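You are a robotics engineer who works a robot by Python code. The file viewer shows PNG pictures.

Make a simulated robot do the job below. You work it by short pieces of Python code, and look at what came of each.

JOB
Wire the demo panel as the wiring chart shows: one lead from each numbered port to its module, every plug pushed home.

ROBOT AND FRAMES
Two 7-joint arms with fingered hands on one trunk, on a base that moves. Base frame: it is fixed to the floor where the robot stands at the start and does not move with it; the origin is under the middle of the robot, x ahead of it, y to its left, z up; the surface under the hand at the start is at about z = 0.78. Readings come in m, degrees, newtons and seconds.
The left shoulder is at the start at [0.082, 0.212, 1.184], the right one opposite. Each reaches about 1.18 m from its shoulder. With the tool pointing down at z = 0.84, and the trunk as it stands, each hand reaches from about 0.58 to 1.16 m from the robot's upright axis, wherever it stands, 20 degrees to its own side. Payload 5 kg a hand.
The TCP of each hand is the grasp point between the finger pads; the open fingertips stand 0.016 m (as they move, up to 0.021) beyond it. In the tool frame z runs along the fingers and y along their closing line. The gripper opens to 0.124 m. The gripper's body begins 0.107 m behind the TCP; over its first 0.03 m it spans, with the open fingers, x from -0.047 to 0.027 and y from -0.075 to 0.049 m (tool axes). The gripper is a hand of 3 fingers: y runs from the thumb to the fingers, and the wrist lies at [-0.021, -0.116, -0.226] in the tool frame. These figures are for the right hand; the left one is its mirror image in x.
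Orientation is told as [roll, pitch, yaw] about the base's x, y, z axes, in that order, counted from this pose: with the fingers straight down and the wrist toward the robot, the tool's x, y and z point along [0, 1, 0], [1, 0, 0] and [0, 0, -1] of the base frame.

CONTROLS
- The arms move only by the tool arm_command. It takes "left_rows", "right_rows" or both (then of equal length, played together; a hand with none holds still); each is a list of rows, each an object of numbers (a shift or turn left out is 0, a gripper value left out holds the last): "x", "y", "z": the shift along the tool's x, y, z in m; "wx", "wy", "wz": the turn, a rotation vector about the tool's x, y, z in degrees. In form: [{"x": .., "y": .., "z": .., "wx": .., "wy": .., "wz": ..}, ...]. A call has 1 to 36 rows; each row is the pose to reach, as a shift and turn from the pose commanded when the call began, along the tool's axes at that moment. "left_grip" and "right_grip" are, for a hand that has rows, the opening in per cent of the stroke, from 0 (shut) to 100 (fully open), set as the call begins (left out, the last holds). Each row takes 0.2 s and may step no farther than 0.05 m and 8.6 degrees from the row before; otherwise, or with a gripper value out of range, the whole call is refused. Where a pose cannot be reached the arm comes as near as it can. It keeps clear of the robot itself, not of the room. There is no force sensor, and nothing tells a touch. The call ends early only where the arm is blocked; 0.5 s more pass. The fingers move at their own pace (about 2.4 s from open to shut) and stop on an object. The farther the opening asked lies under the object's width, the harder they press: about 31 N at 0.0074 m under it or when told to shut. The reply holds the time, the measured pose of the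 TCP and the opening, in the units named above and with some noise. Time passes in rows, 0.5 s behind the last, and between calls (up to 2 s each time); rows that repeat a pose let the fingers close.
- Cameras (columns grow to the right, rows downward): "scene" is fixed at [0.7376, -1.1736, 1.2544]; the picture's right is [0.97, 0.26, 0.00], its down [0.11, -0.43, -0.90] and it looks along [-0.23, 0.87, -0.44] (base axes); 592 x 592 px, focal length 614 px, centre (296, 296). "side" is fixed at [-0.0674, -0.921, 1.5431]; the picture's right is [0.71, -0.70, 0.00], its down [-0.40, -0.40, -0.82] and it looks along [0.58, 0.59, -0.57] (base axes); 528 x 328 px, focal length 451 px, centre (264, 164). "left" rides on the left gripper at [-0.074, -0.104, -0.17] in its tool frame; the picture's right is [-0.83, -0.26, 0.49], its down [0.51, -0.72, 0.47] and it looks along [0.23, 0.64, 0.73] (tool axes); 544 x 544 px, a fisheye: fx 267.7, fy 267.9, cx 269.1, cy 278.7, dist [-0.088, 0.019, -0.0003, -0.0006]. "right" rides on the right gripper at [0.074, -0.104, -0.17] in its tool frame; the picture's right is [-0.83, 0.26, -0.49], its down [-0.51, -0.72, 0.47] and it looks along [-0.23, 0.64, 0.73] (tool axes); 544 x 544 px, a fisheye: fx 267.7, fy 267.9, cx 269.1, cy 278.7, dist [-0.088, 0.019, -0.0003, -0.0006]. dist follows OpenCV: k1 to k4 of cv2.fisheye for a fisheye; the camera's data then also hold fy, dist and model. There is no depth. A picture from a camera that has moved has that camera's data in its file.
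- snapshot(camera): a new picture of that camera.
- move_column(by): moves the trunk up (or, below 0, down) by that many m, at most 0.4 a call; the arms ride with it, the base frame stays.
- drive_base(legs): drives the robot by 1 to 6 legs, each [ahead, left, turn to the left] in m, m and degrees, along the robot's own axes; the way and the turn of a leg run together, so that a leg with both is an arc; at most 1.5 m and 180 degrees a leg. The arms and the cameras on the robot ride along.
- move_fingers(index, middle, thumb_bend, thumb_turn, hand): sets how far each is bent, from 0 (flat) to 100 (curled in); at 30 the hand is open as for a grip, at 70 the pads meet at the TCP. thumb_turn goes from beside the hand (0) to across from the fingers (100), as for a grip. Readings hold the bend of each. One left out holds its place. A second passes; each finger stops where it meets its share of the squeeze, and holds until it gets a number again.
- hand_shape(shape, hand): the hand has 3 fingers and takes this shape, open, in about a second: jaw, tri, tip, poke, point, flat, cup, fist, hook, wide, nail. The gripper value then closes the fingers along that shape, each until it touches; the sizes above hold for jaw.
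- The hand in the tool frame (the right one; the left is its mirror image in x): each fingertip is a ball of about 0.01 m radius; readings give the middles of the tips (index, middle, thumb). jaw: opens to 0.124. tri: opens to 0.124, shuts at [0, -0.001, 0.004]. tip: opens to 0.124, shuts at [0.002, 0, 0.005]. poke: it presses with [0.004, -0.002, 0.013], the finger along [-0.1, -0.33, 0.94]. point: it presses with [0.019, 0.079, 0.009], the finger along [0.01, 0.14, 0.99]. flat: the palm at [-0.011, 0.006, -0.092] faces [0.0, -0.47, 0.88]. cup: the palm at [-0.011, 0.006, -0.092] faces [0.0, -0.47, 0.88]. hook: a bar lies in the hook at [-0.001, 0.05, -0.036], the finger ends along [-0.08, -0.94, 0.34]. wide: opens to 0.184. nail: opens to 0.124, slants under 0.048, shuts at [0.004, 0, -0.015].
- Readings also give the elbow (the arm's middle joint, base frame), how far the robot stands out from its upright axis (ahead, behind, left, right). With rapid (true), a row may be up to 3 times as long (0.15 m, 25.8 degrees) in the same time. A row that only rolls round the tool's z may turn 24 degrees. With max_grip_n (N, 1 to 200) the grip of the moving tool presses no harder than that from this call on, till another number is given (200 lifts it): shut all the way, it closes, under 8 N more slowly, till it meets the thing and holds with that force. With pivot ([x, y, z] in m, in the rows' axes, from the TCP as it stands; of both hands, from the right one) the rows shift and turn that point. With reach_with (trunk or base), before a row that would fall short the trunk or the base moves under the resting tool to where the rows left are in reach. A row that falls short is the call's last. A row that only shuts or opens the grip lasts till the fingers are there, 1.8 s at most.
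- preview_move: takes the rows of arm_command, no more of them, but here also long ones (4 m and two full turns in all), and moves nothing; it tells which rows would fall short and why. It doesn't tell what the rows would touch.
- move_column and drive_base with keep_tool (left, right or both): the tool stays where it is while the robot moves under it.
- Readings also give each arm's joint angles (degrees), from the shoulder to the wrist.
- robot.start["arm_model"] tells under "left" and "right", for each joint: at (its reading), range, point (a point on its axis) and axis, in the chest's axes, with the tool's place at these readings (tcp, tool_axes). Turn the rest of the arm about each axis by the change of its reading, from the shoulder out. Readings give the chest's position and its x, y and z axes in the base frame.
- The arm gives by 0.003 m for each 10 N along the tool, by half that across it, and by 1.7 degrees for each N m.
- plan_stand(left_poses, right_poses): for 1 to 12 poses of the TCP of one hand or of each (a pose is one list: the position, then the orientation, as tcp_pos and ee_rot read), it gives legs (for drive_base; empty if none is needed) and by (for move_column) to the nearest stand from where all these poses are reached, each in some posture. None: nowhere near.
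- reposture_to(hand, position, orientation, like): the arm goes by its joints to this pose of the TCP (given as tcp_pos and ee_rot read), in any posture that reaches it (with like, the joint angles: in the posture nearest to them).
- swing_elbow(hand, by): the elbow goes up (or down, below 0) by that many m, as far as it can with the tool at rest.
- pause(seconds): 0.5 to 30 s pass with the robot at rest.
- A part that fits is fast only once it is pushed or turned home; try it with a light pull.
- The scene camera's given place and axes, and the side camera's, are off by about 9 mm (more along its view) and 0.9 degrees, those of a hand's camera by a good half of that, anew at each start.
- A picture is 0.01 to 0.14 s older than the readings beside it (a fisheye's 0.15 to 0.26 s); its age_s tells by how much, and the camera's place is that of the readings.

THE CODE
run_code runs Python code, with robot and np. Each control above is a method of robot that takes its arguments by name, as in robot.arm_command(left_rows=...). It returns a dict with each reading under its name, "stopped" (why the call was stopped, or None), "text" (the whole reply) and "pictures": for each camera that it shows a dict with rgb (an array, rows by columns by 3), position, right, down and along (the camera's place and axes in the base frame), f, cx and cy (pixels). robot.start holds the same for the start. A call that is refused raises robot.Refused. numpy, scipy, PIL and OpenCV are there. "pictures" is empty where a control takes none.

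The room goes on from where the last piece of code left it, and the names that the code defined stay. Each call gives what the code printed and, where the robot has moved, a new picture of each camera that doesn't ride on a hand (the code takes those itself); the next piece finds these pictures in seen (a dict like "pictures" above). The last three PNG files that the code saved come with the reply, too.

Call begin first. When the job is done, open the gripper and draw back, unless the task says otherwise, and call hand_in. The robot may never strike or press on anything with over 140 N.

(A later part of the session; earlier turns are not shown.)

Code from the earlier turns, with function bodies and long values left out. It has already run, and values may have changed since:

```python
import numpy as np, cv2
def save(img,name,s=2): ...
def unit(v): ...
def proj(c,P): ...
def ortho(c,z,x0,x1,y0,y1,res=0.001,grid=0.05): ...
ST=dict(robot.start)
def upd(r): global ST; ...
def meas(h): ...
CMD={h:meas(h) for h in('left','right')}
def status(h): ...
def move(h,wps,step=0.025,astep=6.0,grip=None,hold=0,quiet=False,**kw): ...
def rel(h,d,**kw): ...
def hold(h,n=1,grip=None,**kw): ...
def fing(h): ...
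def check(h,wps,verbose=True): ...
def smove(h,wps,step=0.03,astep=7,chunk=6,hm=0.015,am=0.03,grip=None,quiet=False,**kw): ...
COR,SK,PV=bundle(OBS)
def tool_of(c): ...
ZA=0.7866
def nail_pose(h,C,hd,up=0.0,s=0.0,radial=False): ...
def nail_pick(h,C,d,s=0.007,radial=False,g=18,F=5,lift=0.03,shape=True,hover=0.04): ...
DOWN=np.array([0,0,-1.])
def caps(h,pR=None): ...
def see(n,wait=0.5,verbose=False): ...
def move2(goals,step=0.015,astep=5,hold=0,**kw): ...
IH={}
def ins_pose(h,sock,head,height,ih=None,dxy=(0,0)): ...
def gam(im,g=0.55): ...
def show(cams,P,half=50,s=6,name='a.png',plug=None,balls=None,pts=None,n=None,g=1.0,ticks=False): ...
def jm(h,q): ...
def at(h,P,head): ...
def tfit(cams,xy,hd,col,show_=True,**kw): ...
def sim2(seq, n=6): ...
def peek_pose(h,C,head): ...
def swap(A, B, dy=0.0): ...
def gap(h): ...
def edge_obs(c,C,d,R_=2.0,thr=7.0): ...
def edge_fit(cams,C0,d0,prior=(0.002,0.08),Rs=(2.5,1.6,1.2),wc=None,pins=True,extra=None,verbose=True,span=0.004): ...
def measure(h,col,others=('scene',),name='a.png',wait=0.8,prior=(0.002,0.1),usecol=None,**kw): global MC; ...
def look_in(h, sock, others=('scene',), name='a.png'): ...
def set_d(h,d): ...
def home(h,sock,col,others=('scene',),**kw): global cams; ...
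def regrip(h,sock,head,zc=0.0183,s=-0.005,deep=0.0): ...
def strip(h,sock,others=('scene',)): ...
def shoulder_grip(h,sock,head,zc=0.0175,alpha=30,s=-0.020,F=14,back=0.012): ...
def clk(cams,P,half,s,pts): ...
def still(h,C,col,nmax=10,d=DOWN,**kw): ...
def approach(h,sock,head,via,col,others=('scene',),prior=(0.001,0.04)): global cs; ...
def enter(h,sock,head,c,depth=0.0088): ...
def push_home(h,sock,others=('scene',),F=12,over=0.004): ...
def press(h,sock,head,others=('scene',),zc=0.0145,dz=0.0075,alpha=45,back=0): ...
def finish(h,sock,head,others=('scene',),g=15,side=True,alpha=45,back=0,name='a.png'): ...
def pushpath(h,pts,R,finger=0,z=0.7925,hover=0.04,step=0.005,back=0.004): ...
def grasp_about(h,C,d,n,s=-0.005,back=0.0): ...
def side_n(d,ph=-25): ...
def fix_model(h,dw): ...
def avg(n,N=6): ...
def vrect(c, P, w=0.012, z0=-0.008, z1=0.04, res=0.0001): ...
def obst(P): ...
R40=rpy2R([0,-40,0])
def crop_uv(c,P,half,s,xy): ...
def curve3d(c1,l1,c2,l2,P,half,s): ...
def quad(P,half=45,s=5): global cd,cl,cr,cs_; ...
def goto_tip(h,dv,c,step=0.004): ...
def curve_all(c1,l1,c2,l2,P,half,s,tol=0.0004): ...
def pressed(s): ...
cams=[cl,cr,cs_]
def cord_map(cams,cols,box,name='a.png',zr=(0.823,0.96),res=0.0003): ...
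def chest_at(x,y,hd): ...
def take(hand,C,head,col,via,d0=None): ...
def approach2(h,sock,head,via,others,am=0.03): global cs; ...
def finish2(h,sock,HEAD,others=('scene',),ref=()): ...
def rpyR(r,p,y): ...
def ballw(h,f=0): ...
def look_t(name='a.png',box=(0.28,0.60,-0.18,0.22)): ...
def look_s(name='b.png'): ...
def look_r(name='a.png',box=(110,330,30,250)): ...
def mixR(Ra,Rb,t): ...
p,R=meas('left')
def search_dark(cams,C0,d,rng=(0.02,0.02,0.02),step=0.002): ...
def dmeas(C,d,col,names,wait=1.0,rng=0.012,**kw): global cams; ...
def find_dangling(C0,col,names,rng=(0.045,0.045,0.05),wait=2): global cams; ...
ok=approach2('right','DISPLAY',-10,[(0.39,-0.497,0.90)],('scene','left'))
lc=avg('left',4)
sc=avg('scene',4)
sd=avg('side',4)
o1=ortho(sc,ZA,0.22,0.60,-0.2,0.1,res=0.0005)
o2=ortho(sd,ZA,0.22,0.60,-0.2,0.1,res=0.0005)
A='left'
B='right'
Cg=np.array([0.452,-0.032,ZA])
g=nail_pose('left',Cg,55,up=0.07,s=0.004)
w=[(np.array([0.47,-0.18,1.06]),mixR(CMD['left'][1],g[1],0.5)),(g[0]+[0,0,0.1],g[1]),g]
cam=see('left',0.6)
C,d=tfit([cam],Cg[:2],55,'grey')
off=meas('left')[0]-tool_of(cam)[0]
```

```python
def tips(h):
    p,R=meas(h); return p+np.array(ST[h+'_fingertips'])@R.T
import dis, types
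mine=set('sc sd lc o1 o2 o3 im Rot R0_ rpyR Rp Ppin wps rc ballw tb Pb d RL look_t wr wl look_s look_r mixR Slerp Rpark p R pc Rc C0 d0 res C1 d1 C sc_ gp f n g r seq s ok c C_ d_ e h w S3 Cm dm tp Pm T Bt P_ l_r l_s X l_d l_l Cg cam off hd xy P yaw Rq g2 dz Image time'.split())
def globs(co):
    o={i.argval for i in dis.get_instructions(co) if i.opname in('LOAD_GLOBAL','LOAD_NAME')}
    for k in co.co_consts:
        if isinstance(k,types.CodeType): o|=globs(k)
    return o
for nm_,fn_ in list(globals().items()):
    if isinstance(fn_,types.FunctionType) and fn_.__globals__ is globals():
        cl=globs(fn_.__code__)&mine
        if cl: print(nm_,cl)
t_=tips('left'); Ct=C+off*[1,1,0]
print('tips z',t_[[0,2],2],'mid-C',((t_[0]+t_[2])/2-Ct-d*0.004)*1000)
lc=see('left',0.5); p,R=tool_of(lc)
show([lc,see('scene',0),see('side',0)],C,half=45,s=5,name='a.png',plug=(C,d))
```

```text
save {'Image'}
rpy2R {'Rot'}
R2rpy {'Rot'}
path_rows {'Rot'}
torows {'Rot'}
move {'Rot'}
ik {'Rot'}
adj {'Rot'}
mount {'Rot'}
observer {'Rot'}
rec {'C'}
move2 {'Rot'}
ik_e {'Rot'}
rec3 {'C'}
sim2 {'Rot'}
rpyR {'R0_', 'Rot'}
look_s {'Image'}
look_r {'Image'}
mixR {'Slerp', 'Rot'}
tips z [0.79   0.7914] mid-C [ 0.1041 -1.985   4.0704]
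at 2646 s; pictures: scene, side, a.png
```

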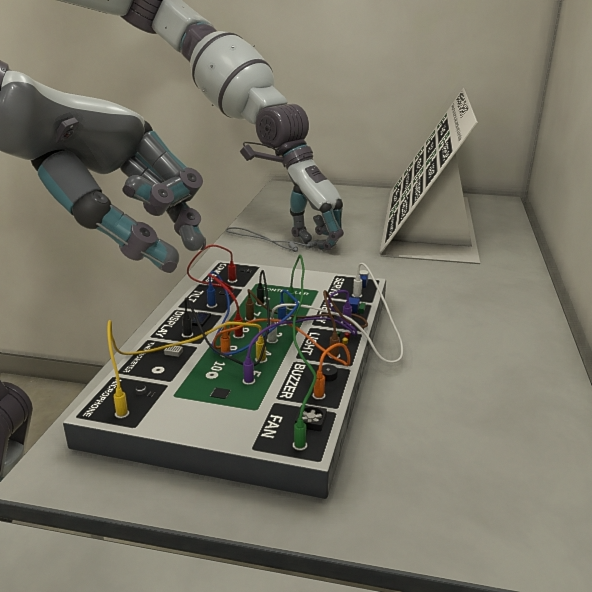

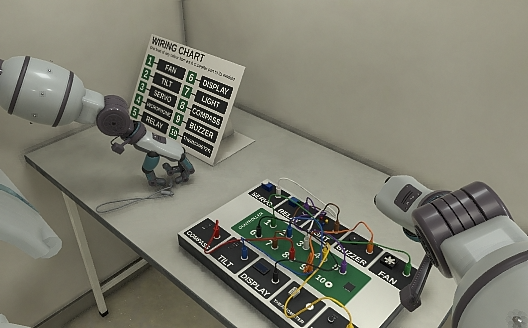

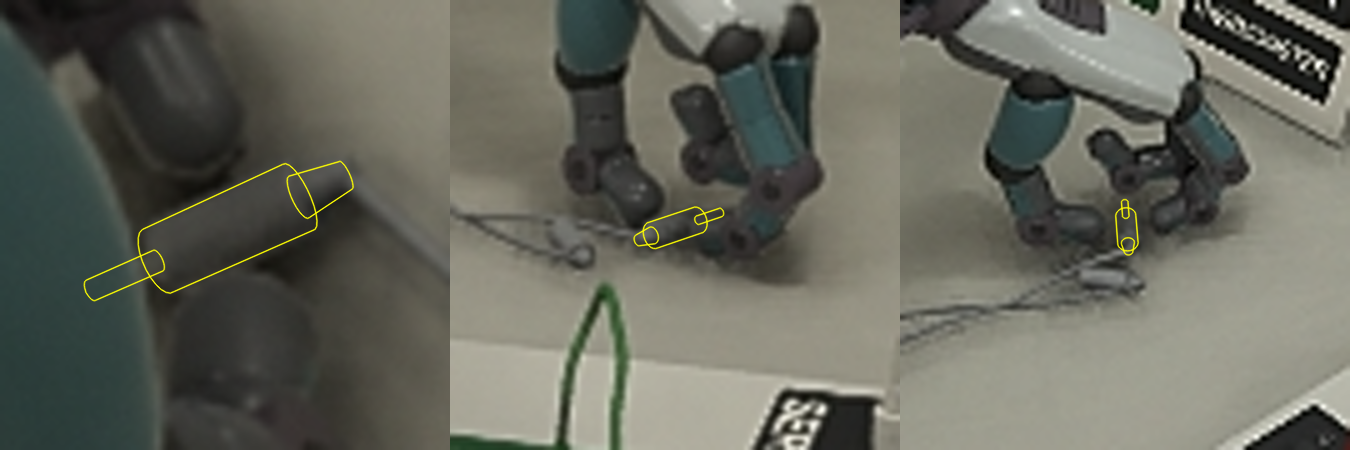

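```python
hold('left',1,0,max_grip_n=5); hold('left',1); fing('left')
rel('left',[0,0,0.03],step=0.006,quiet=True); fing('left'); print(gap('left'))
lc=see('left',0.5); p,R=tool_of(lc)
show([lc,see('scene',0),see('side',0)],p+R@np.array([-0.004,0,-0.015]),half=45,s=5,name='a.png')
```

```text
nail 0.0072 [74.0, 99.0, 50.0, 100.0] [[-0.0056, 0.0126, -0.015], [0.0132, -0.004, -0.0682], [-0.0032, -0.015, -0.0172]]
nail 0.0071 [74.0, 100.0, 50.0, 100.0] [[-0.0056, 0.0126, -0.015], [0.0129, -0.0025, -0.0694], [-0.0032, -0.015, -0.0172]]
0.0276
at 2650 s; pictures: scene, side, a.png
```

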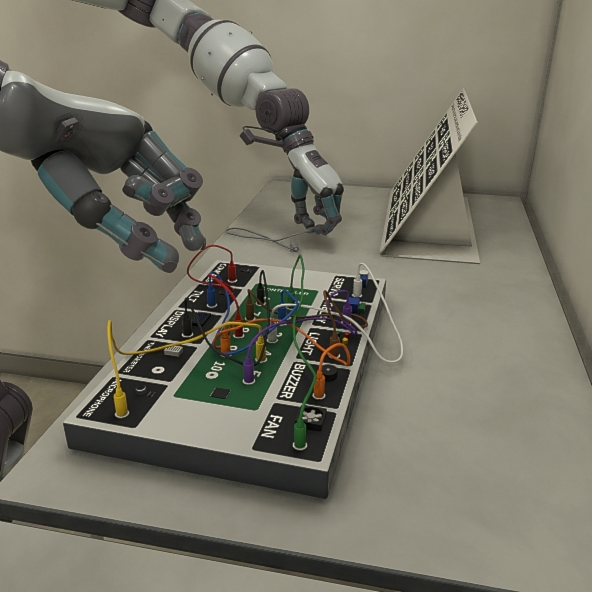

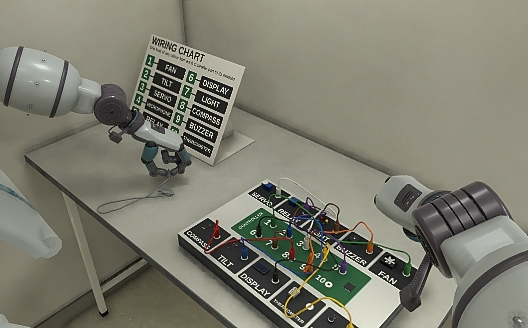

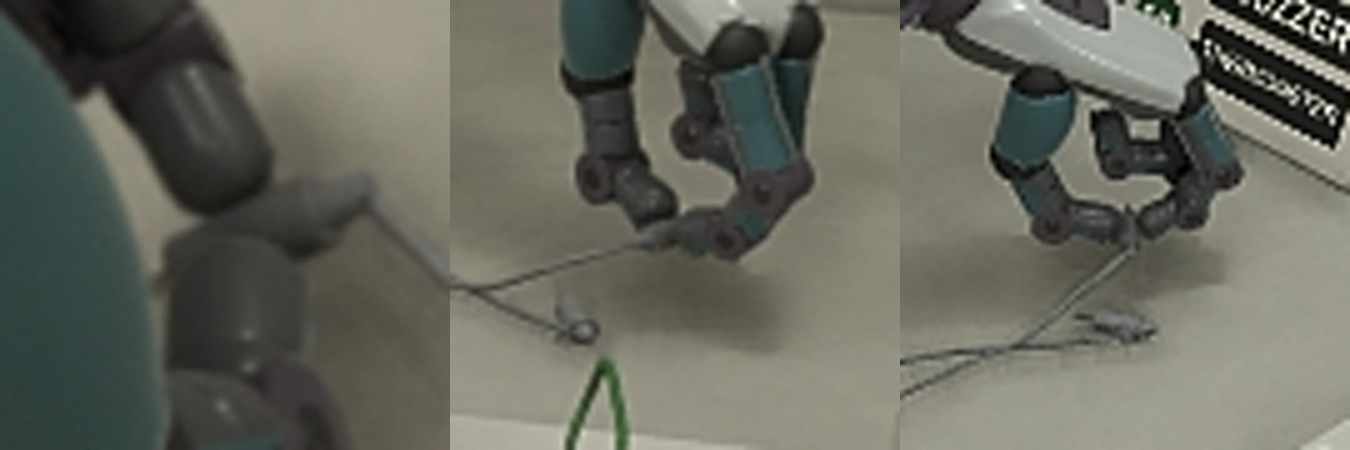

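```python
RL=CMD['left'][1].copy()
wl=[(np.array([0.44,-0.03,1.0]),RL),(np.array([0.43,-0.03,1.18]),mixR(RL,R40,0.3)),(np.array([0.44,-0.04,1.32]),mixR(RL,R40,0.65)),(np.array([0.45,-0.05,1.45]),R40)]
for i in range(1,5): print(check('left',wl[:i],verbose=False))
move('left',wl[:2],step=0.012,astep=3); print(gap('left'))
move('left',wl[2:],step=0.010,astep=3,hold=3); print(gap('left'))
```

```text
{'hand': (0.071, 'table'), 'arm': (0.143, 'lwall'), 'aa': 0.465, 'ok': True, 'q': array([ 84.,  85., -77., 112.,  84., -43.,  -0.])}
{'hand': (0.071, 'table'), 'arm': (0.134, 'lwall'), 'aa': 0.465, 'ok': True, 'q': array([ 92.,  93., -68., 121.,  83., -47.,  13.])}
{'hand': (0.071, 'table'), 'arm': (0.134, 'lwall'), 'aa': 0.465, 'ok': True, 'q': array([ 99.,  94., -61., 126.,  72., -50.,  31.])}
{'hand': (0.071, 'table'), 'arm': (0.134, 'lwall'), 'aa': 0.465, 'ok': True, 'q': array([105.,  90., -55., 127.,  59., -57.,  47.])}
left p [ 0.429  -0.0311  1.1835] rpy [1.9, -11.9, -19.7] w 0.0052 q [87.0, 93.9, -61.7, 121.8, 83.4, -47.4, 12.8] elb [-0.1177, 0.2161, 1.3376]
   err mm [-1.  -1.1  3.5] deg 0.18
0.0252
left p [ 0.4499 -0.0513  1.4517] rpy [-0.4, -39.9, 0.3] w 0.0051 q [96.0, 89.2, -43.3, 127.3, 60.0, -58.4, 46.8] elb [-0.089, 0.2144, 1.3369]
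   err mm [-0.1 -1.3  1.7] deg 0.33
0.0252
at 2664 s; pictures: scene, side
```

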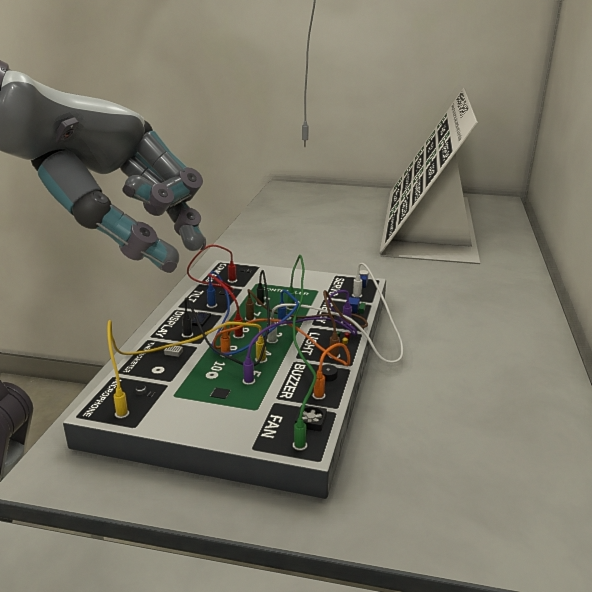

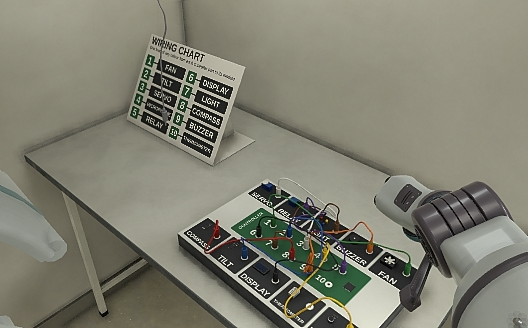

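```python
sc=see('scene',0)
for P in [(0.62,-0.44,1.0),(0.61,-0.46,1.0),(0.68,-0.52,0.98),(0.70,-0.52,0.97)]: print(P,proj(sc,np.array(P)))
wl=[(np.array([0.57,-0.22,1.45]),R40),(np.array([0.63,-0.43,1.425]),R40)]
r=check('left',wl,verbose=False); print(r, jm('left',r['q']))
gp=peek_pose('right',np.array([0.615,-0.45,1.0]),-10)
r=check('right',[(np.array([0.52,-0.62,1.07]),gp[1]),(gp[0]+[-0.04,-0.05,0.028],gp[1]),(gp[0]+[0,0,0.008],gp[1])],verbose=False); print(r,jm('right',r['q']))
```

```text
(0.62, -0.44, 1.0) [[370.0641 214.5123]]
(0.61, -0.46, 1.0) [[359.2185 218.9396]]
(0.68, -0.52, 0.98) [[410.3706 259.2702]]
(0.7, -0.52, 0.97) [[427.544  269.4954]]
{'hand': (0.267, 'wall'), 'arm': (0.143, 'lwall'), 'aa': 0.347, 'ok': True, 'q': array([105.,  33., -59., 111.,  24., -87.,  61.])} 28.0
{'hand': (0.224, 'panel'), 'arm': (0.1, 'mini'), 'aa': 0.437, 'ok': True, 'q': array([ 90.,  38., -81., 115.,  32., -49.,  -1.])} 29.0
at 2664 s; pictures: none, as the robot has not moved
```

```python
move('left',wl,step=0.013,astep=3,hold=3); print(gap('left'))
hold('right',2,32)
C,sc_=find_dangling(np.array([0.62,-0.45,1.0]),'grey',('scene','side','right'),wait=6)
C,d=dmeas(C,DOWN,'grey',('scene','side','right'),0.5,0.004)
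C,d=dmeas(C,d,'grey',('scene','side','right'),0.5,0.004)
show(cams,C,half=30,s=7,name='a.png',plug=(C,d))
```

```text
left p [ 0.6306 -0.4304  1.4267] rpy [-0.2, -40.1, 0.2] w 0.0046 q [107.1, 33.6, -61.8, 111.0, 25.4, -86.6, 62.5] elb [0.2918, -0.029, 1.3281]
   err mm [ 0.6 -0.4  1.7] deg 0.2
0.0257
found [ 0.62  -0.444  0.989] 0.74
edges [('sc', 24, 6), ('si', 24, 6), ('ri', 24, 6)] pins [('sc', np.float64(0.1)), ('sc', np.float64(0.0)), ('sc', np.float64(-0.0)), ('si', np.float64(0.0)), ('si', np.float64(0.1)), ('si', np.float64(0.1)), ('ri', np.float64(-0.7)), ('ri', np.float64(-0.8)), ('ri', np.float64(-0.8))] moved [-0.9 -0.9  2. ] tip [-0.9 -0.7  2. ]
C [ 0.6211 -0.4439  0.99  ] d [ 0.    0.01 -1.  ] nr [None, None, 2]
edges [('sc', 24, 6), ('si', 24, 6), ('ri', 24, 6)] pins [('sc', np.float64(0.1)), ('sc', np.float64(0.0)), ('sc', np.float64(-0.0)), ('si', np.float64(0.1)), ('si', np.float64(0.2)), ('si', np.float64(0.2)), ('ri', np.float64(-0.5)), ('ri', np.float64(-0.5)), ('ri', np.float64(-0.3))] moved [-0. -0.  2.] tip [-0.   0.1  2. ]
C [ 0.6211 -0.444   0.9901] d [ 0.    0.01 -1.  ] nr [None, None, 2]
at 2680 s; pictures: scene, side, a.png
```

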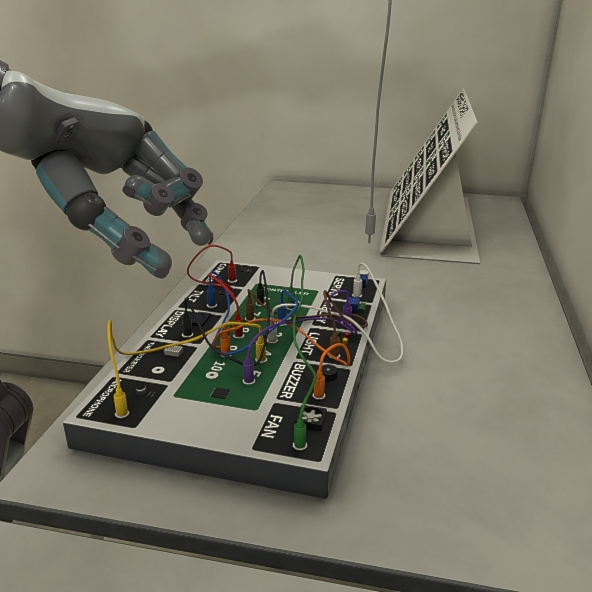

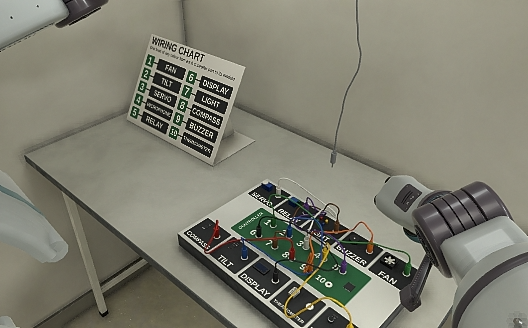

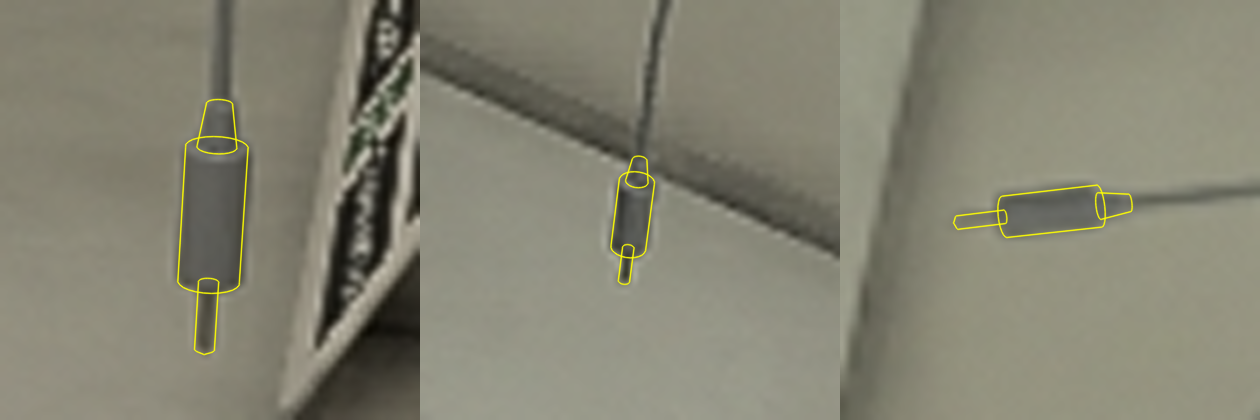

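```python
res=take('right',C,-10,'grey',[(0.52,-0.62,1.07)])
print(res, gap('right'), gap('left'))
```

```text
right p [ 0.5679 -0.4332  1.0492] rpy [-44.8, -5.5, 78.1] w 0.0408 q [89.4, 37.1, -81.3, 113.7, 31.4, -49.1, -1.4] elb [0.2488, -0.9505, 1.1952]
found [ 0.6241 -0.45    0.9881] 0.71
edges [('ri', 24, 6), ('sc', 24, 6)] pins [('ri', np.float64(-0.2)), ('ri', np.float64(-0.0)), ('ri', np.float64(0.1)), ('sc', np.float64(0.0)), ('sc', np.float64(0.1)), ('sc', np.float64(-0.2))] moved [ 0.7 -1.   1.9] tip [ 0.3 -0.9  1.9]
C [ 0.6228 -0.449   0.99  ] d [-0.02  0.01 -1.  ] nr [None, None]
edges [('ri', 24, 6), ('sc', 24, 6)] pins [('ri', np.float64(-0.2)), ('ri', np.float64(-0.0)), ('ri', np.float64(0.1)), ('sc', np.float64(0.0)), ('sc', np.float64(0.1)), ('sc', np.float64(-0.2))] moved [0. 0. 2.] tip [ 0.  -0.1  2. ]
C [ 0.6228 -0.4489  0.99  ] d [-0.02  0.   -1.  ] nr [None, None]
edges [('ri', 24, 6), ('sc', 24, 6)] pins [('ri', np.float64(-0.2)), ('ri', np.float64(-0.0)), ('ri', np.float64(0.1)), ('sc', np.float64(0.0)), ('sc', np.float64(0.1)), ('sc', np.float64(-0.1))] moved [ 0. -0.  2.] tip [-0.   0.1  2. ]
C [ 0.6228 -0.4489  0.99  ] d [-0.02  0.01 -1.  ] nr [None, None]
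[ 0.6228 -0.4489  0.99  ] [-0.0172  0.0056 -0.9998] True 0.7072300314903259
plug moved [-0.2 -0.1 -0.7] err [-1.4 -1.  -1.3] nr None
plug moved [0.4 0.5 1.6] err [-0.2  0.5  1.4] nr None
tip 0.0071 [67.0, 100.0, 67.0, 100.0] [[0.0029, 0.0125, 0.0056], [-0.0131, -0.0048, -0.0703], [0.0001, -0.0155, 0.003]]
True 0.028
edges [('ri', 11, 4), ('sc', 10, 6)] pins [('ri', np.float64(0.1)), ('ri', np.float64(0.0)), ('ri', np.float64(-0.1)), ('sc', np.float64(-0.0)), ('sc', np.float64(0.0)), ('sc', np.float64(-0.0))] moved [-0.3 -0.6 -0.7] tip [-2.1 -1.8 -0.6]
IH (array([ 0.0052, -0.0015,  0.0065]), array([ 0.7426, -0.1493,  0.6529])) tip change mm [ 1.5 -2.2 -0.9] nr [None, None] d [-0.084 -0.033 -0.996] gap 0.028
(array([ 0.6228, -0.4489,  0.99  ]), array([-0.0172,  0.0056, -0.9998])) 0.028 0.0264
at 2697 s; pictures: scene, side, b.png, a.png
```

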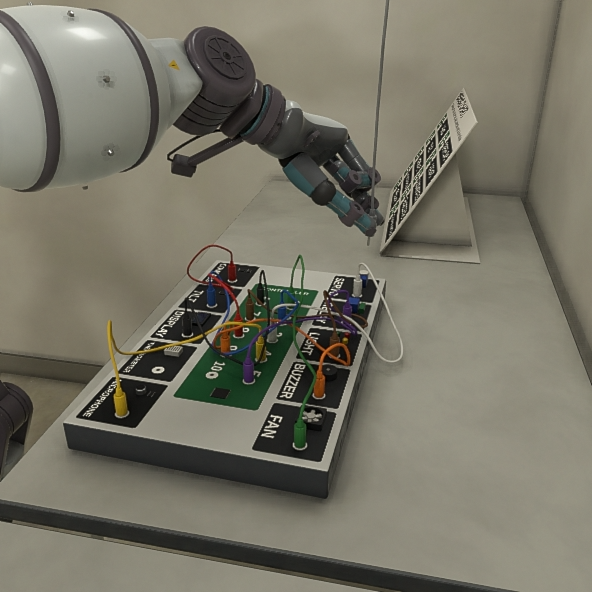

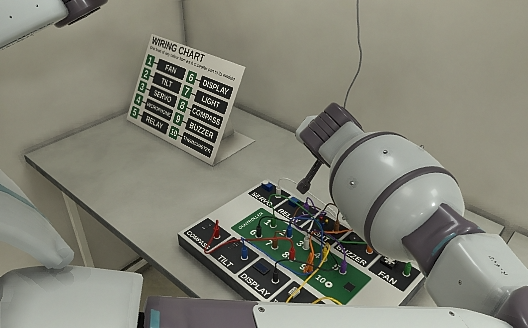

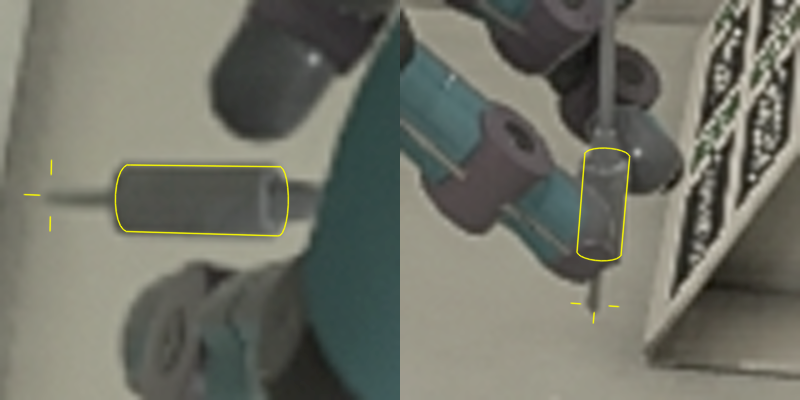

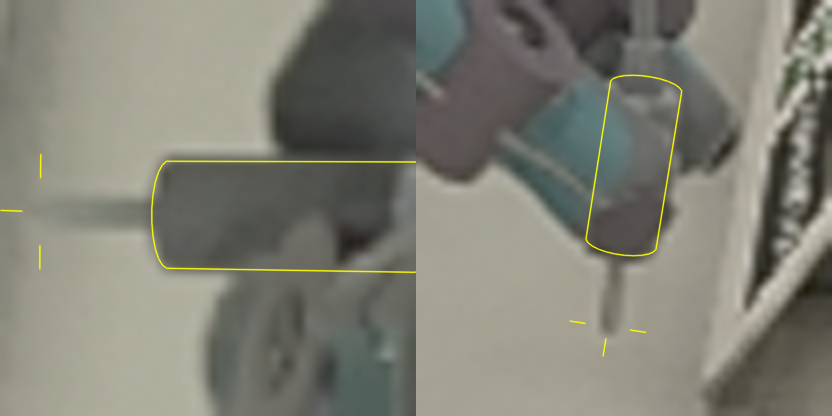

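```python
r=swap(A,B); print(r)
status('left'); status('right'); print(gap('right'))
C,sc_=find_dangling(np.array([0.655,-0.405,1.0]),'grey',('scene','side','left'),wait=3)
show(cams,C,half=40,s=5,name='a.png',plug=(C,DOWN))
```

```text
nail 0.0053 [75.0, 100.0, 50.0, 100.0] [[-0.0059, 0.0116, -0.0159], [0.0129, -0.0025, -0.0694], [-0.0051, -0.0151, -0.017]]
tip 0.0066 [66.0, 100.0, 67.0, 100.0] [[0.0028, 0.0138, 0.006], [-0.0128, -0.003, -0.0708], [0.0001, -0.0155, 0.003]]
True
left p [ 0.6275 -0.3147  1.0657] rpy [-0.1, -19.7, -5.2] w 0.029 q [83.2, 49.7, -68.0, 111.3, 28.3, -64.6, 60.8] elb [0.1853, 0.0779, 1.1893]
right p [ 0.6545 -0.4449  1.3717] rpy [-60.7, -8.9, 80.7] w 0.008 q [112.8, 35.1, -75.4, 105.0, 48.3, -48.9, -14.1] elb [0.2782, -0.936, 1.3579]
0.027
found [ 0.673 -0.429  0.992] 0.49
at 2717 s; pictures: scene, side, a.png
```

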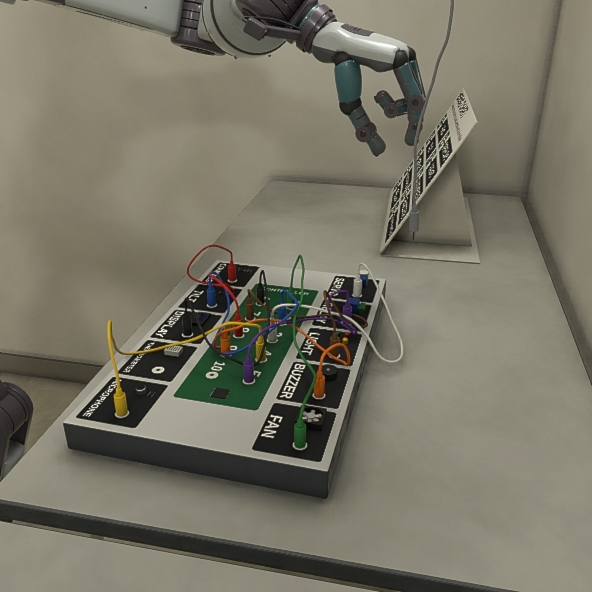

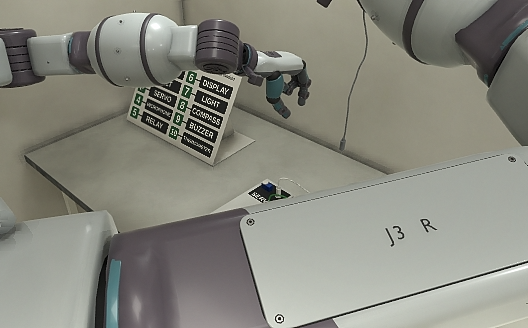

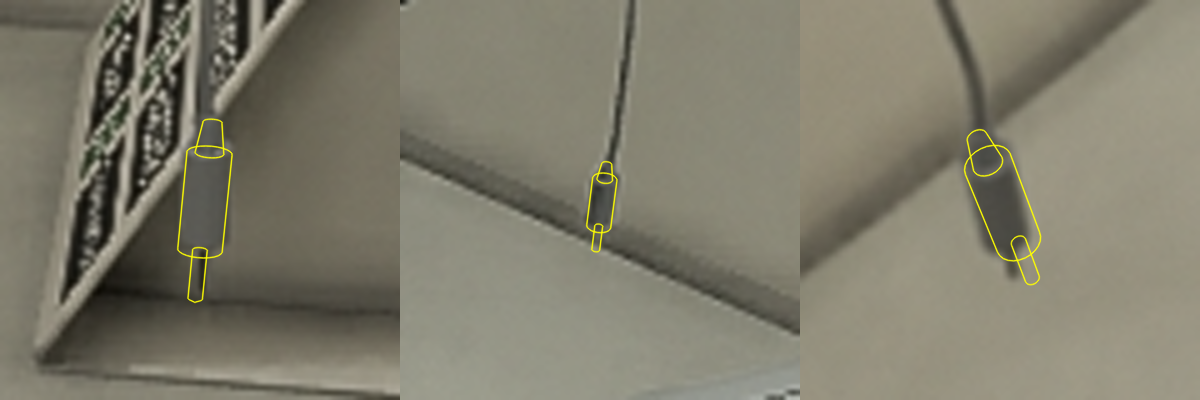

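```python
g=(CMD['right'][0]+[-0.058,-0.003,0.005],CMD['right'][1])
print(check('right',[g],verbose=False))
move('right',[g],step=0.003,hold=3,quiet=True)
hold('left',2,32)
C,sc_=find_dangling(np.array([0.615,-0.43,0.997]),'grey',('scene','side','left'),wait=6)
C,d=dmeas(C,DOWN,'grey',('scene','side','left'),0.5,0.004)
C,d=dmeas(C,d,'grey',('scene','side','left'),0.5,0.004)
show(cams,C,half=30,s=7,name='a.png',plug=(C,d))
gp=peek_pose('left',C,10)
r=check('left',[(np.array([0.55,-0.32,1.07]),gp[1]),(gp[0]+[-0.04,0.06,0.028],gp[1]),(gp[0]+[0,0,0.008],gp[1])],verbose=False); print(r,jm('left',r['q']),gap('right'))
```

```text
{'hand': (0.313, 'wall'), 'arm': (0.245, 'mini'), 'aa': 0.16, 'ok': True, 'q': array([113.,  38., -74., 114.,  46., -54.,  -9.])}
found [ 0.615 -0.43   0.998] 0.81
edges [('sc', 24, 6), ('si', 23, 5), ('le', 24, 6)] pins [('sc', np.float64(-0.1)), ('sc', np.float64(-0.1)), ('sc', np.float64(-0.1)), ('si', np.float64(1.3)), ('si', np.float64(1.3)), ('si', np.float64(1.1)), ('le', np.float64(-0.1)), ('le', np.float64(-0.2)), ('le', np.float64(-0.3))] moved [ 0.3 -0.1  2.5] tip [1.4 3.  2.7]
C [ 0.6153 -0.4301  0.9985] d [ 0.04  0.12 -0.99] nr [None, None, None]
edges [('sc', 24, 6), ('si', 24, 6), ('le', 24, 6)] pins [('sc', np.float64(-1.1)), ('sc', np.float64(-1.2)), ('sc', np.float64(-1.3)), ('si', np.float64(0.5)), ('si', np.float64(0.5)), ('si', np.float64(0.3)), ('le', np.float64(0.1)), ('le', np.float64(0.1))] moved [ 0.1 -0.   1.8] tip [ 1.5 -0.7  1.8]
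C [ 0.6154 -0.4301  0.9983] d [ 0.09  0.09 -0.99] nr [None, None, None]
{'hand': (0.222, 'panel'), 'arm': (0.22, 'lwall'), 'aa': 0.159, 'ok': True, 'q': array([ 95.,  48., -88., 117.,  34., -42.,  -0.])} 27.0 0.027
at 2729 s; pictures: scene, side, a.png
```

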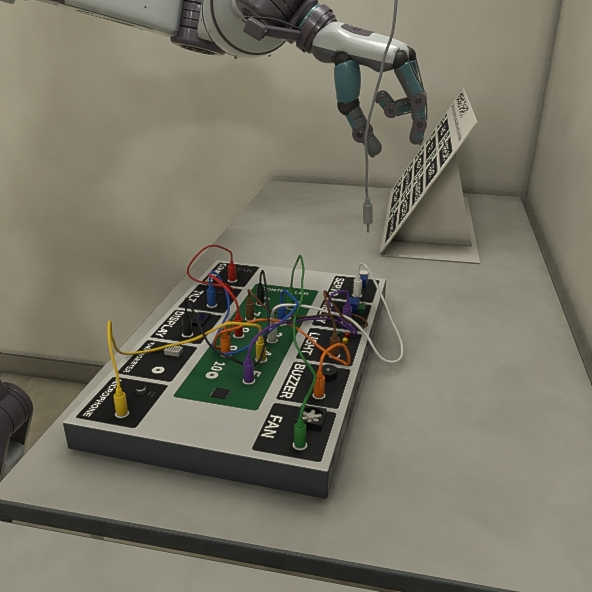

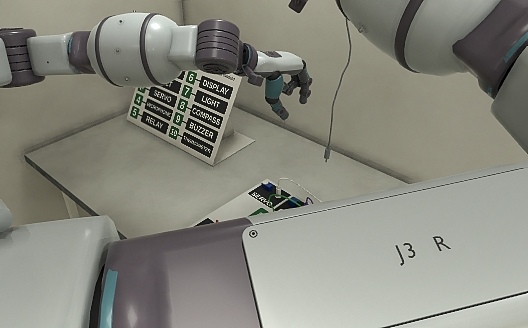

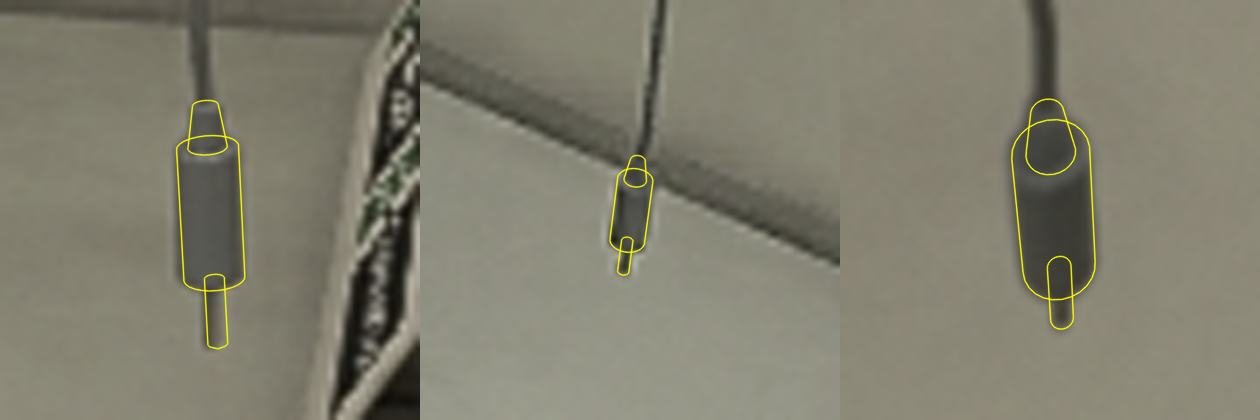

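```python
res=take('left',C,10,'grey',[(0.55,-0.32,1.07)],d0=unit(np.array([0.06,0.1,-1.])))
print(res, gap('right'), gap('left'))
```

```text
left p [ 0.5621 -0.4387  1.0563] rpy [44.7, -5.3, -78.1] w 0.0398 q [95.5, 47.4, -87.7, 117.6, 34.2, -42.5, 0.3] elb [0.2159, 0.059, 1.2455]
found [ 0.6154 -0.4301  0.9993] 0.72
edges [('le', 24, 6), ('sc', 24, 6)] pins [('le', np.float64(-0.1)), ('le', np.float64(0.1)), ('le', np.float64(0.2)), ('sc', np.float64(0.1)), ('sc', np.float64(0.0)), ('sc', np.float64(-0.0))] moved [-0.5  0.5  1.8] tip [-0.1 -0.2  1.7]
C [ 0.6149 -0.4317  0.999 ] d [ 0.07  0.08 -0.99] nr [1, None]
edges [('le', 24, 6), ('sc', 24, 6)] pins [('le', np.float64(0.1)), ('le', np.float64(0.4)), ('sc', np.float64(0.1)), ('sc', np.float64(0.0)), ('sc', np.float64(-0.0))] moved [-0. -0.  2.] tip [ 0.1 -0.1  2. ]
C [ 0.6149 -0.4317  0.999 ] d [ 0.08  0.07 -0.99] nr [1, None]
edges [('le', 24, 6), ('sc', 24, 6)] pins [('le', np.float64(0.0)), ('le', np.float64(0.2)), ('sc', np.float64(0.1)), ('sc', np.float64(0.0)), ('sc', np.float64(-0.0))] moved [ 0. -0.  2.] tip [-0.  0.  2.]
C [ 0.6149 -0.4317  0.9989] d [ 0.08  0.07 -0.99] nr [1, None]
[ 0.6149 -0.4317  0.9989] [ 0.0761  0.0736 -0.9944] True 0.7168803513050079
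plug moved [0.5 0.6 0.8] err [-0.1  1.   1. ] nr 1
tip 0.0078 [66.0, 100.0, 68.0, 100.0] [[-0.0029, 0.014, 0.0052], [0.0125, -0.0039, -0.0696], [0.0001, -0.0136, 0.0037]]
True 0.0276
edges [('le', 11, 4), ('sc', 6, 5)] pins [('le', np.float64(0.0)), ('le', np.float64(-0.0)), ('le', np.float64(-0.0)), ('sc', np.float64(0.1)), ('sc', np.float64(0.0)), ('sc', np.float64(-0.0))] moved [-0.6 -0.3 -0.3] tip [-1.   1.1 -0.2]
IH (array([-0.0052, -0.0006,  0.0067]), array([-0.6813, -0.1484,  0.7168])) tip change mm [-0.6 -1.3 -0.4] nr [1, None] d [ 0.063  0.115 -0.991] gap 0.0276
(array([ 0.6149, -0.4317,  0.9989]), array([ 0.0761,  0.0736, -0.9944])) 0.027 0.0276
at 2747 s; pictures: scene, side, b.png, a.png
```

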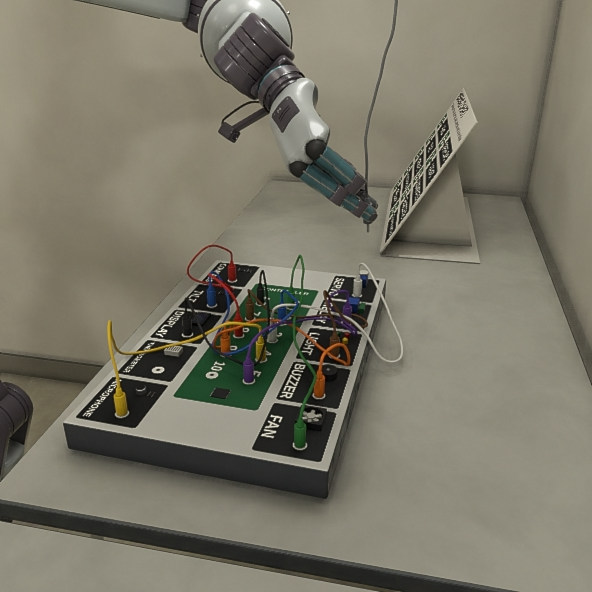

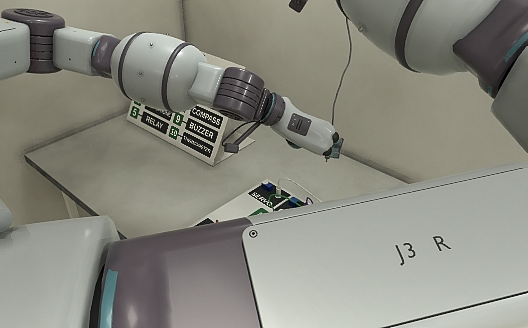

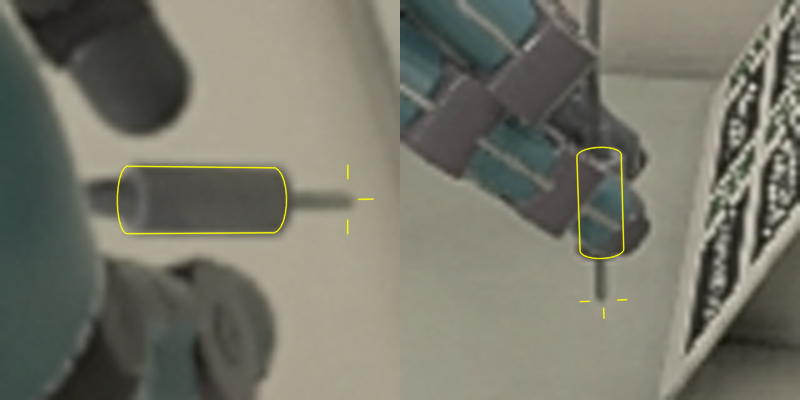

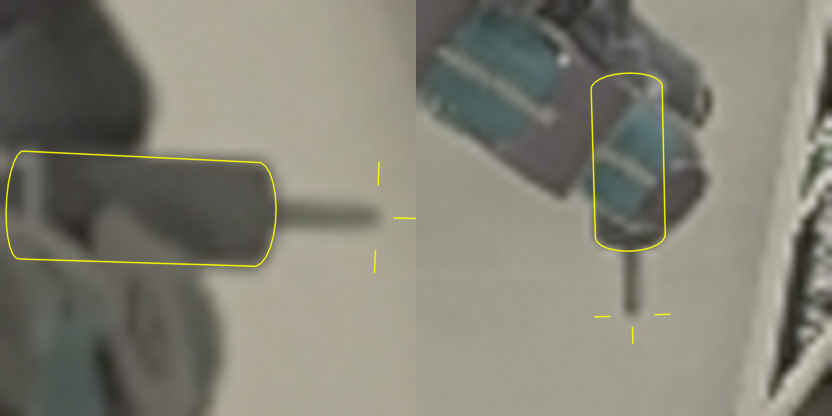

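```python
K_=caps('left',ins_pose('left','10',10,0)); print(np.array(K_).shape); print(np.array(K_).round(3))
```

```text
(81, 4)
[[ 0.46  -0.595  0.855  0.01 ]
 [ 0.459 -0.596  0.856  0.01 ]
 [ 0.458 -0.597  0.858  0.01 ]
 [ 0.456 -0.599  0.86   0.01 ]
 [ 0.455 -0.6    0.861  0.01 ]
 [ 0.453 -0.601  0.863  0.01 ]
 [ 0.452 -0.603  0.865  0.011]
 [ 0.451 -0.604  0.867  0.012]
 [ 0.449 -0.605  0.868  0.012]
 [ 0.449 -0.605  0.868  0.012]
 [ 0.447 -0.608  0.87   0.013]
 [ 0.446 -0.611  0.873  0.013]
 [ 0.444 -0.614  0.875  0.013]
 [ 0.442 -0.616  0.877  0.014]
 [ 0.44  -0.619  0.879  0.014]
 [ 0.438 -0.622  0.881  0.014]
 [ 0.437 -0.625  0.883  0.014]
 [ 0.435 -0.628  0.885  0.014]
 [ 0.435 -0.628  0.885  0.014]
 [ 0.429 -0.629  0.891  0.014]
 [ 0.422 -0.631  0.897  0.014]
 [ 0.416 -0.633  0.903  0.014]
 [ 0.41  -0.634  0.909  0.014]
 [ 0.404 -0.636  0.915  0.014]
 [ 0.398 -0.638  0.921  0.013]
 [ 0.392 -0.639  0.927  0.013]
 [ 0.386 -0.641  0.933  0.013]
 [ 0.456 -0.567  0.854  0.01 ]
 [ 0.453 -0.566  0.856  0.01 ]
 [ 0.45  -0.565  0.858  0.01 ]
 [ 0.448 -0.564  0.861  0.01 ]
 [ 0.445 -0.563  0.863  0.011]
 [ 0.442 -0.561  0.865  0.011]
 [ 0.439 -0.56   0.867  0.013]
 [ 0.437 -0.559  0.87   0.014]
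 [ 0.434 -0.558  0.872  0.016]
 [ 0.434 -0.558  0.872  0.016]
 [ 0.43  -0.556  0.876  0.016]
 [ 0.426 -0.555  0.879  0.016]
 [ 0.421 -0.553  0.883  0.016]
 [ 0.417 -0.552  0.887  0.016]
 [ 0.413 -0.55   0.89   0.016]
 [ 0.409 -0.549  0.894  0.016]
 [ 0.405 -0.547  0.898  0.016]
 [ 0.4   -0.546  0.902  0.016]
 [ 0.4   -0.546  0.902  0.016]
 [ 0.395 -0.547  0.905  0.017]
 [ 0.39  -0.549  0.909  0.018]
 [ 0.385 -0.551  0.913  0.018]
 [ 0.38  -0.552  0.917  0.019]
 [ 0.375 -0.554  0.921  0.02 ]
 [ 0.37  -0.555  0.925  0.02 ]
 [ 0.364 -0.557  0.929  0.021]
 [ 0.359 -0.559  0.933  0.022]
 [ 0.415 -0.576  0.916  0.01 ]
 [ 0.417 -0.577  0.915  0.01 ]
 [ 0.419 -0.578  0.913  0.01 ]
 [ 0.421 -0.579  0.912  0.01 ]
 [ 0.422 -0.58   0.91   0.01 ]
 [ 0.424 -0.581  0.909  0.01 ]
 [ 0.426 -0.582  0.907  0.011]
 [ 0.428 -0.583  0.906  0.012]
 [ 0.429 -0.583  0.904  0.012]
 [ 0.429 -0.583  0.904  0.012]
 [ 0.432 -0.588  0.904  0.013]
 [ 0.434 -0.592  0.904  0.013]
 [ 0.436 -0.597  0.903  0.013]
 [ 0.438 -0.601  0.903  0.014]
 [ 0.44  -0.606  0.903  0.014]
 [ 0.443 -0.61   0.903  0.014]
 [ 0.445 -0.615  0.902  0.014]
 [ 0.447 -0.619  0.902  0.014]
 [ 0.447 -0.619  0.902  0.014]
 [ 0.442 -0.62   0.908  0.014]
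 [ 0.436 -0.622  0.914  0.014]
 [ 0.431 -0.623  0.921  0.014]
 [ 0.425 -0.624  0.927  0.014]
 [ 0.42  -0.625  0.933  0.014]
 [ 0.415 -0.627  0.939  0.013]
 [ 0.409 -0.628  0.946  0.013]
 [ 0.404 -0.629  0.952  0.013]]
at 2747 s; pictures: none, as the robot has not moved
```

```python
for hl in (10,0):
    seq=[{'left':at('left',(0.61,-0.43,0.99),10),'right':at('right',(0.61,-0.60,1.20),-10)},
     {'left':at('left',(0.57,-0.47,0.99),10),'right':at('right',(0.55,-0.70,1.08),-5)},
     {'left':at('left',(0.49,-0.56,0.98),hl),'right':at('right',(0.47,-0.80,1.02),0)},
     {'left':at('left',(0.465,-0.605,0.90),hl),'right':at('right',(0.46,-0.82,0.99),0)},
     {'left':ins_pose('left','10',hl,0.0),'right':at('right',(0.46,-0.82,0.99),0)}]
    print(hl); r=sim2(seq)
```

```text
10
{'aa': 0.147, 'env': (0.164, 'mini'), 'ok': True, 'jm': 29, 'dmax': 0.345, 'qL': array([ 94.,  47., -88., 110.,  36., -33.,  -2.]), 'qR': array([105.,  55., -78., 114.,  61., -41., -22.])}
{'aa': 0.101, 'env': (0.148, 'mini'), 'ok': True, 'jm': 25, 'dmax': 0.262, 'qL': array([ 91.,  44., -86., 115.,  29., -40.,   4.]), 'qR': array([ 97.,  70., -84., 119.,  71., -24., -40.])}
{'aa': 0.098, 'env': (0.105, 'mini'), 'ok': True, 'jm': 22, 'dmax': 0.247, 'qL': array([ 86.,  36., -85., 122.,  19., -54.,  12.]), 'qR': array([ 90.,  85., -86., 120., 117., -17., -95.])}
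{'aa': 0.09, 'env': (0.088, 'mini'), 'ok': True, 'jm': 22, 'dmax': 0.242, 'qL': array([ 78.,  30., -88., 118.,   8., -55.,  15.]), 'qR': array([  85.,   86.,  -86.,  119.,  128.,  -16., -109.])}
{'aa': 0.099, 'env': (0.025, 'panel'), 'ok': True, 'jm': 25, 'dmax': 0.292, 'qL': array([ 72.,  33., -89., 115.,  -1., -49.,  17.]), 'qR': array([  85.,   86.,  -86.,  119.,  128.,  -16., -109.])}
0
{'aa': 0.147, 'env': (0.164, 'mini'), 'ok': True, 'jm': 29, 'dmax': 0.345, 'qL': array([ 94.,  47., -88., 110.,  36., -33.,  -2.]), 'qR': array([105.,  55., -78., 114.,  61., -41., -22.])}
{'aa': 0.101, 'env': (0.148, 'mini'), 'ok': True, 'jm': 25, 'dmax': 0.262, 'qL': array([ 91.,  44., -86., 115.,  29., -40.,   4.]), 'qR': array([ 97.,  70., -84., 119.,  71., -24., -40.])}
{'aa': 0.101, 'env': (0.105, 'mini'), 'ok': True, 'jm': 23, 'dmax': 0.247, 'qL': array([ 89.,  39., -88., 121.,  27., -42.,   3.]), 'qR': array([ 90.,  85., -86., 120., 117., -17., -95.])}
{'aa': 0.097, 'env': (0.088, 'mini'), 'ok': True, 'jm': 24, 'dmax': 0.242, 'qL': array([ 80.,  33., -88., 117.,  15., -43.,   6.]), 'qR': array([  85.,   86.,  -86.,  119.,  128.,  -16., -109.])}
{'aa': 0.106, 'env': (0.025, 'panel'), 'ok': True, 'jm': 25, 'dmax': 0.292, 'qL': array([ 73.,  35., -89., 114.,   7., -38.,   7.]), 'qR': array([  85.,   86.,  -86.,  119.,  128.,  -16., -109.])}
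at 2747 s; pictures: none, as the robot has not moved
```

```python
seq=[{'left':at('left',(0.61,-0.43,0.99),10),'right':at('right',(0.61,-0.60,1.20),-10)},
     {'left':at('left',(0.57,-0.47,0.99),10),'right':at('right',(0.55,-0.70,1.08),-5)},
     {'left':at('left',(0.50,-0.56,0.97),10),'right':at('right',(0.45,-0.81,1.0),-5)}]
r=sim2(seq)
for s in seq: move2(s,step=0.012)
print(gap('left'),gap('right'))
IHL0=IH['left']
measure('left','grey',('scene','right'),name='b.png',wait=1.0)
lc=avg('left',3); rc=avg('right',3)
show([lc,rc,see('scene',0)],SK['10']+[0,0,0.03],half=70,s=3.5,name='a.png',pts=[SK['10']],g=0.7)
```

```text
{'aa': 0.147, 'env': (0.164, 'mini'), 'ok': True, 'jm': 29, 'dmax': 0.345, 'qL': array([ 94.,  47., -88., 110.,  36., -33.,  -2.]), 'qR': array([105.,  55., -78., 114.,  61., -41., -22.])}
{'aa': 0.101, 'env': (0.148, 'mini'), 'ok': True, 'jm': 25, 'dmax': 0.262, 'qL': array([ 91.,  44., -86., 115.,  29., -40.,   4.]), 'qR': array([ 97.,  70., -84., 119.,  71., -24., -40.])}
{'aa': 0.1, 'env': (0.11, 'mini'), 'ok': True, 'jm': 20, 'dmax': 0.257, 'qL': array([ 86.,  36., -85., 120.,  19., -53.,  11.]), 'qR': array([ 90.,  87., -91., 124., 100., -11., -78.])}
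0.0276 0.027
edges [('le', 12, 4), ('sc', 7, 5), ('ri', 15, 4)] pins [('le', np.float64(-0.0)), ('le', np.float64(-0.0)), ('le', np.float64(0.0)), ('sc', np.float64(0.1)), ('sc', np.float64(0.0)), ('sc', np.float64(-0.1)), ('ri', np.float64(0.0))] moved [-0.9  0.3 -0. ] tip [ 0.3  0.  -0. ]
IH (array([-0.0057, -0.0011,  0.0061]), array([-0.6522, -0.1283,  0.7471])) tip change mm [0.2 0.  0.2] nr [1, None, 2] d [ 0.044 -0.01  -0.999] gap 0.0276
at 2760 s; pictures: scene, side, b.png, a.png
```

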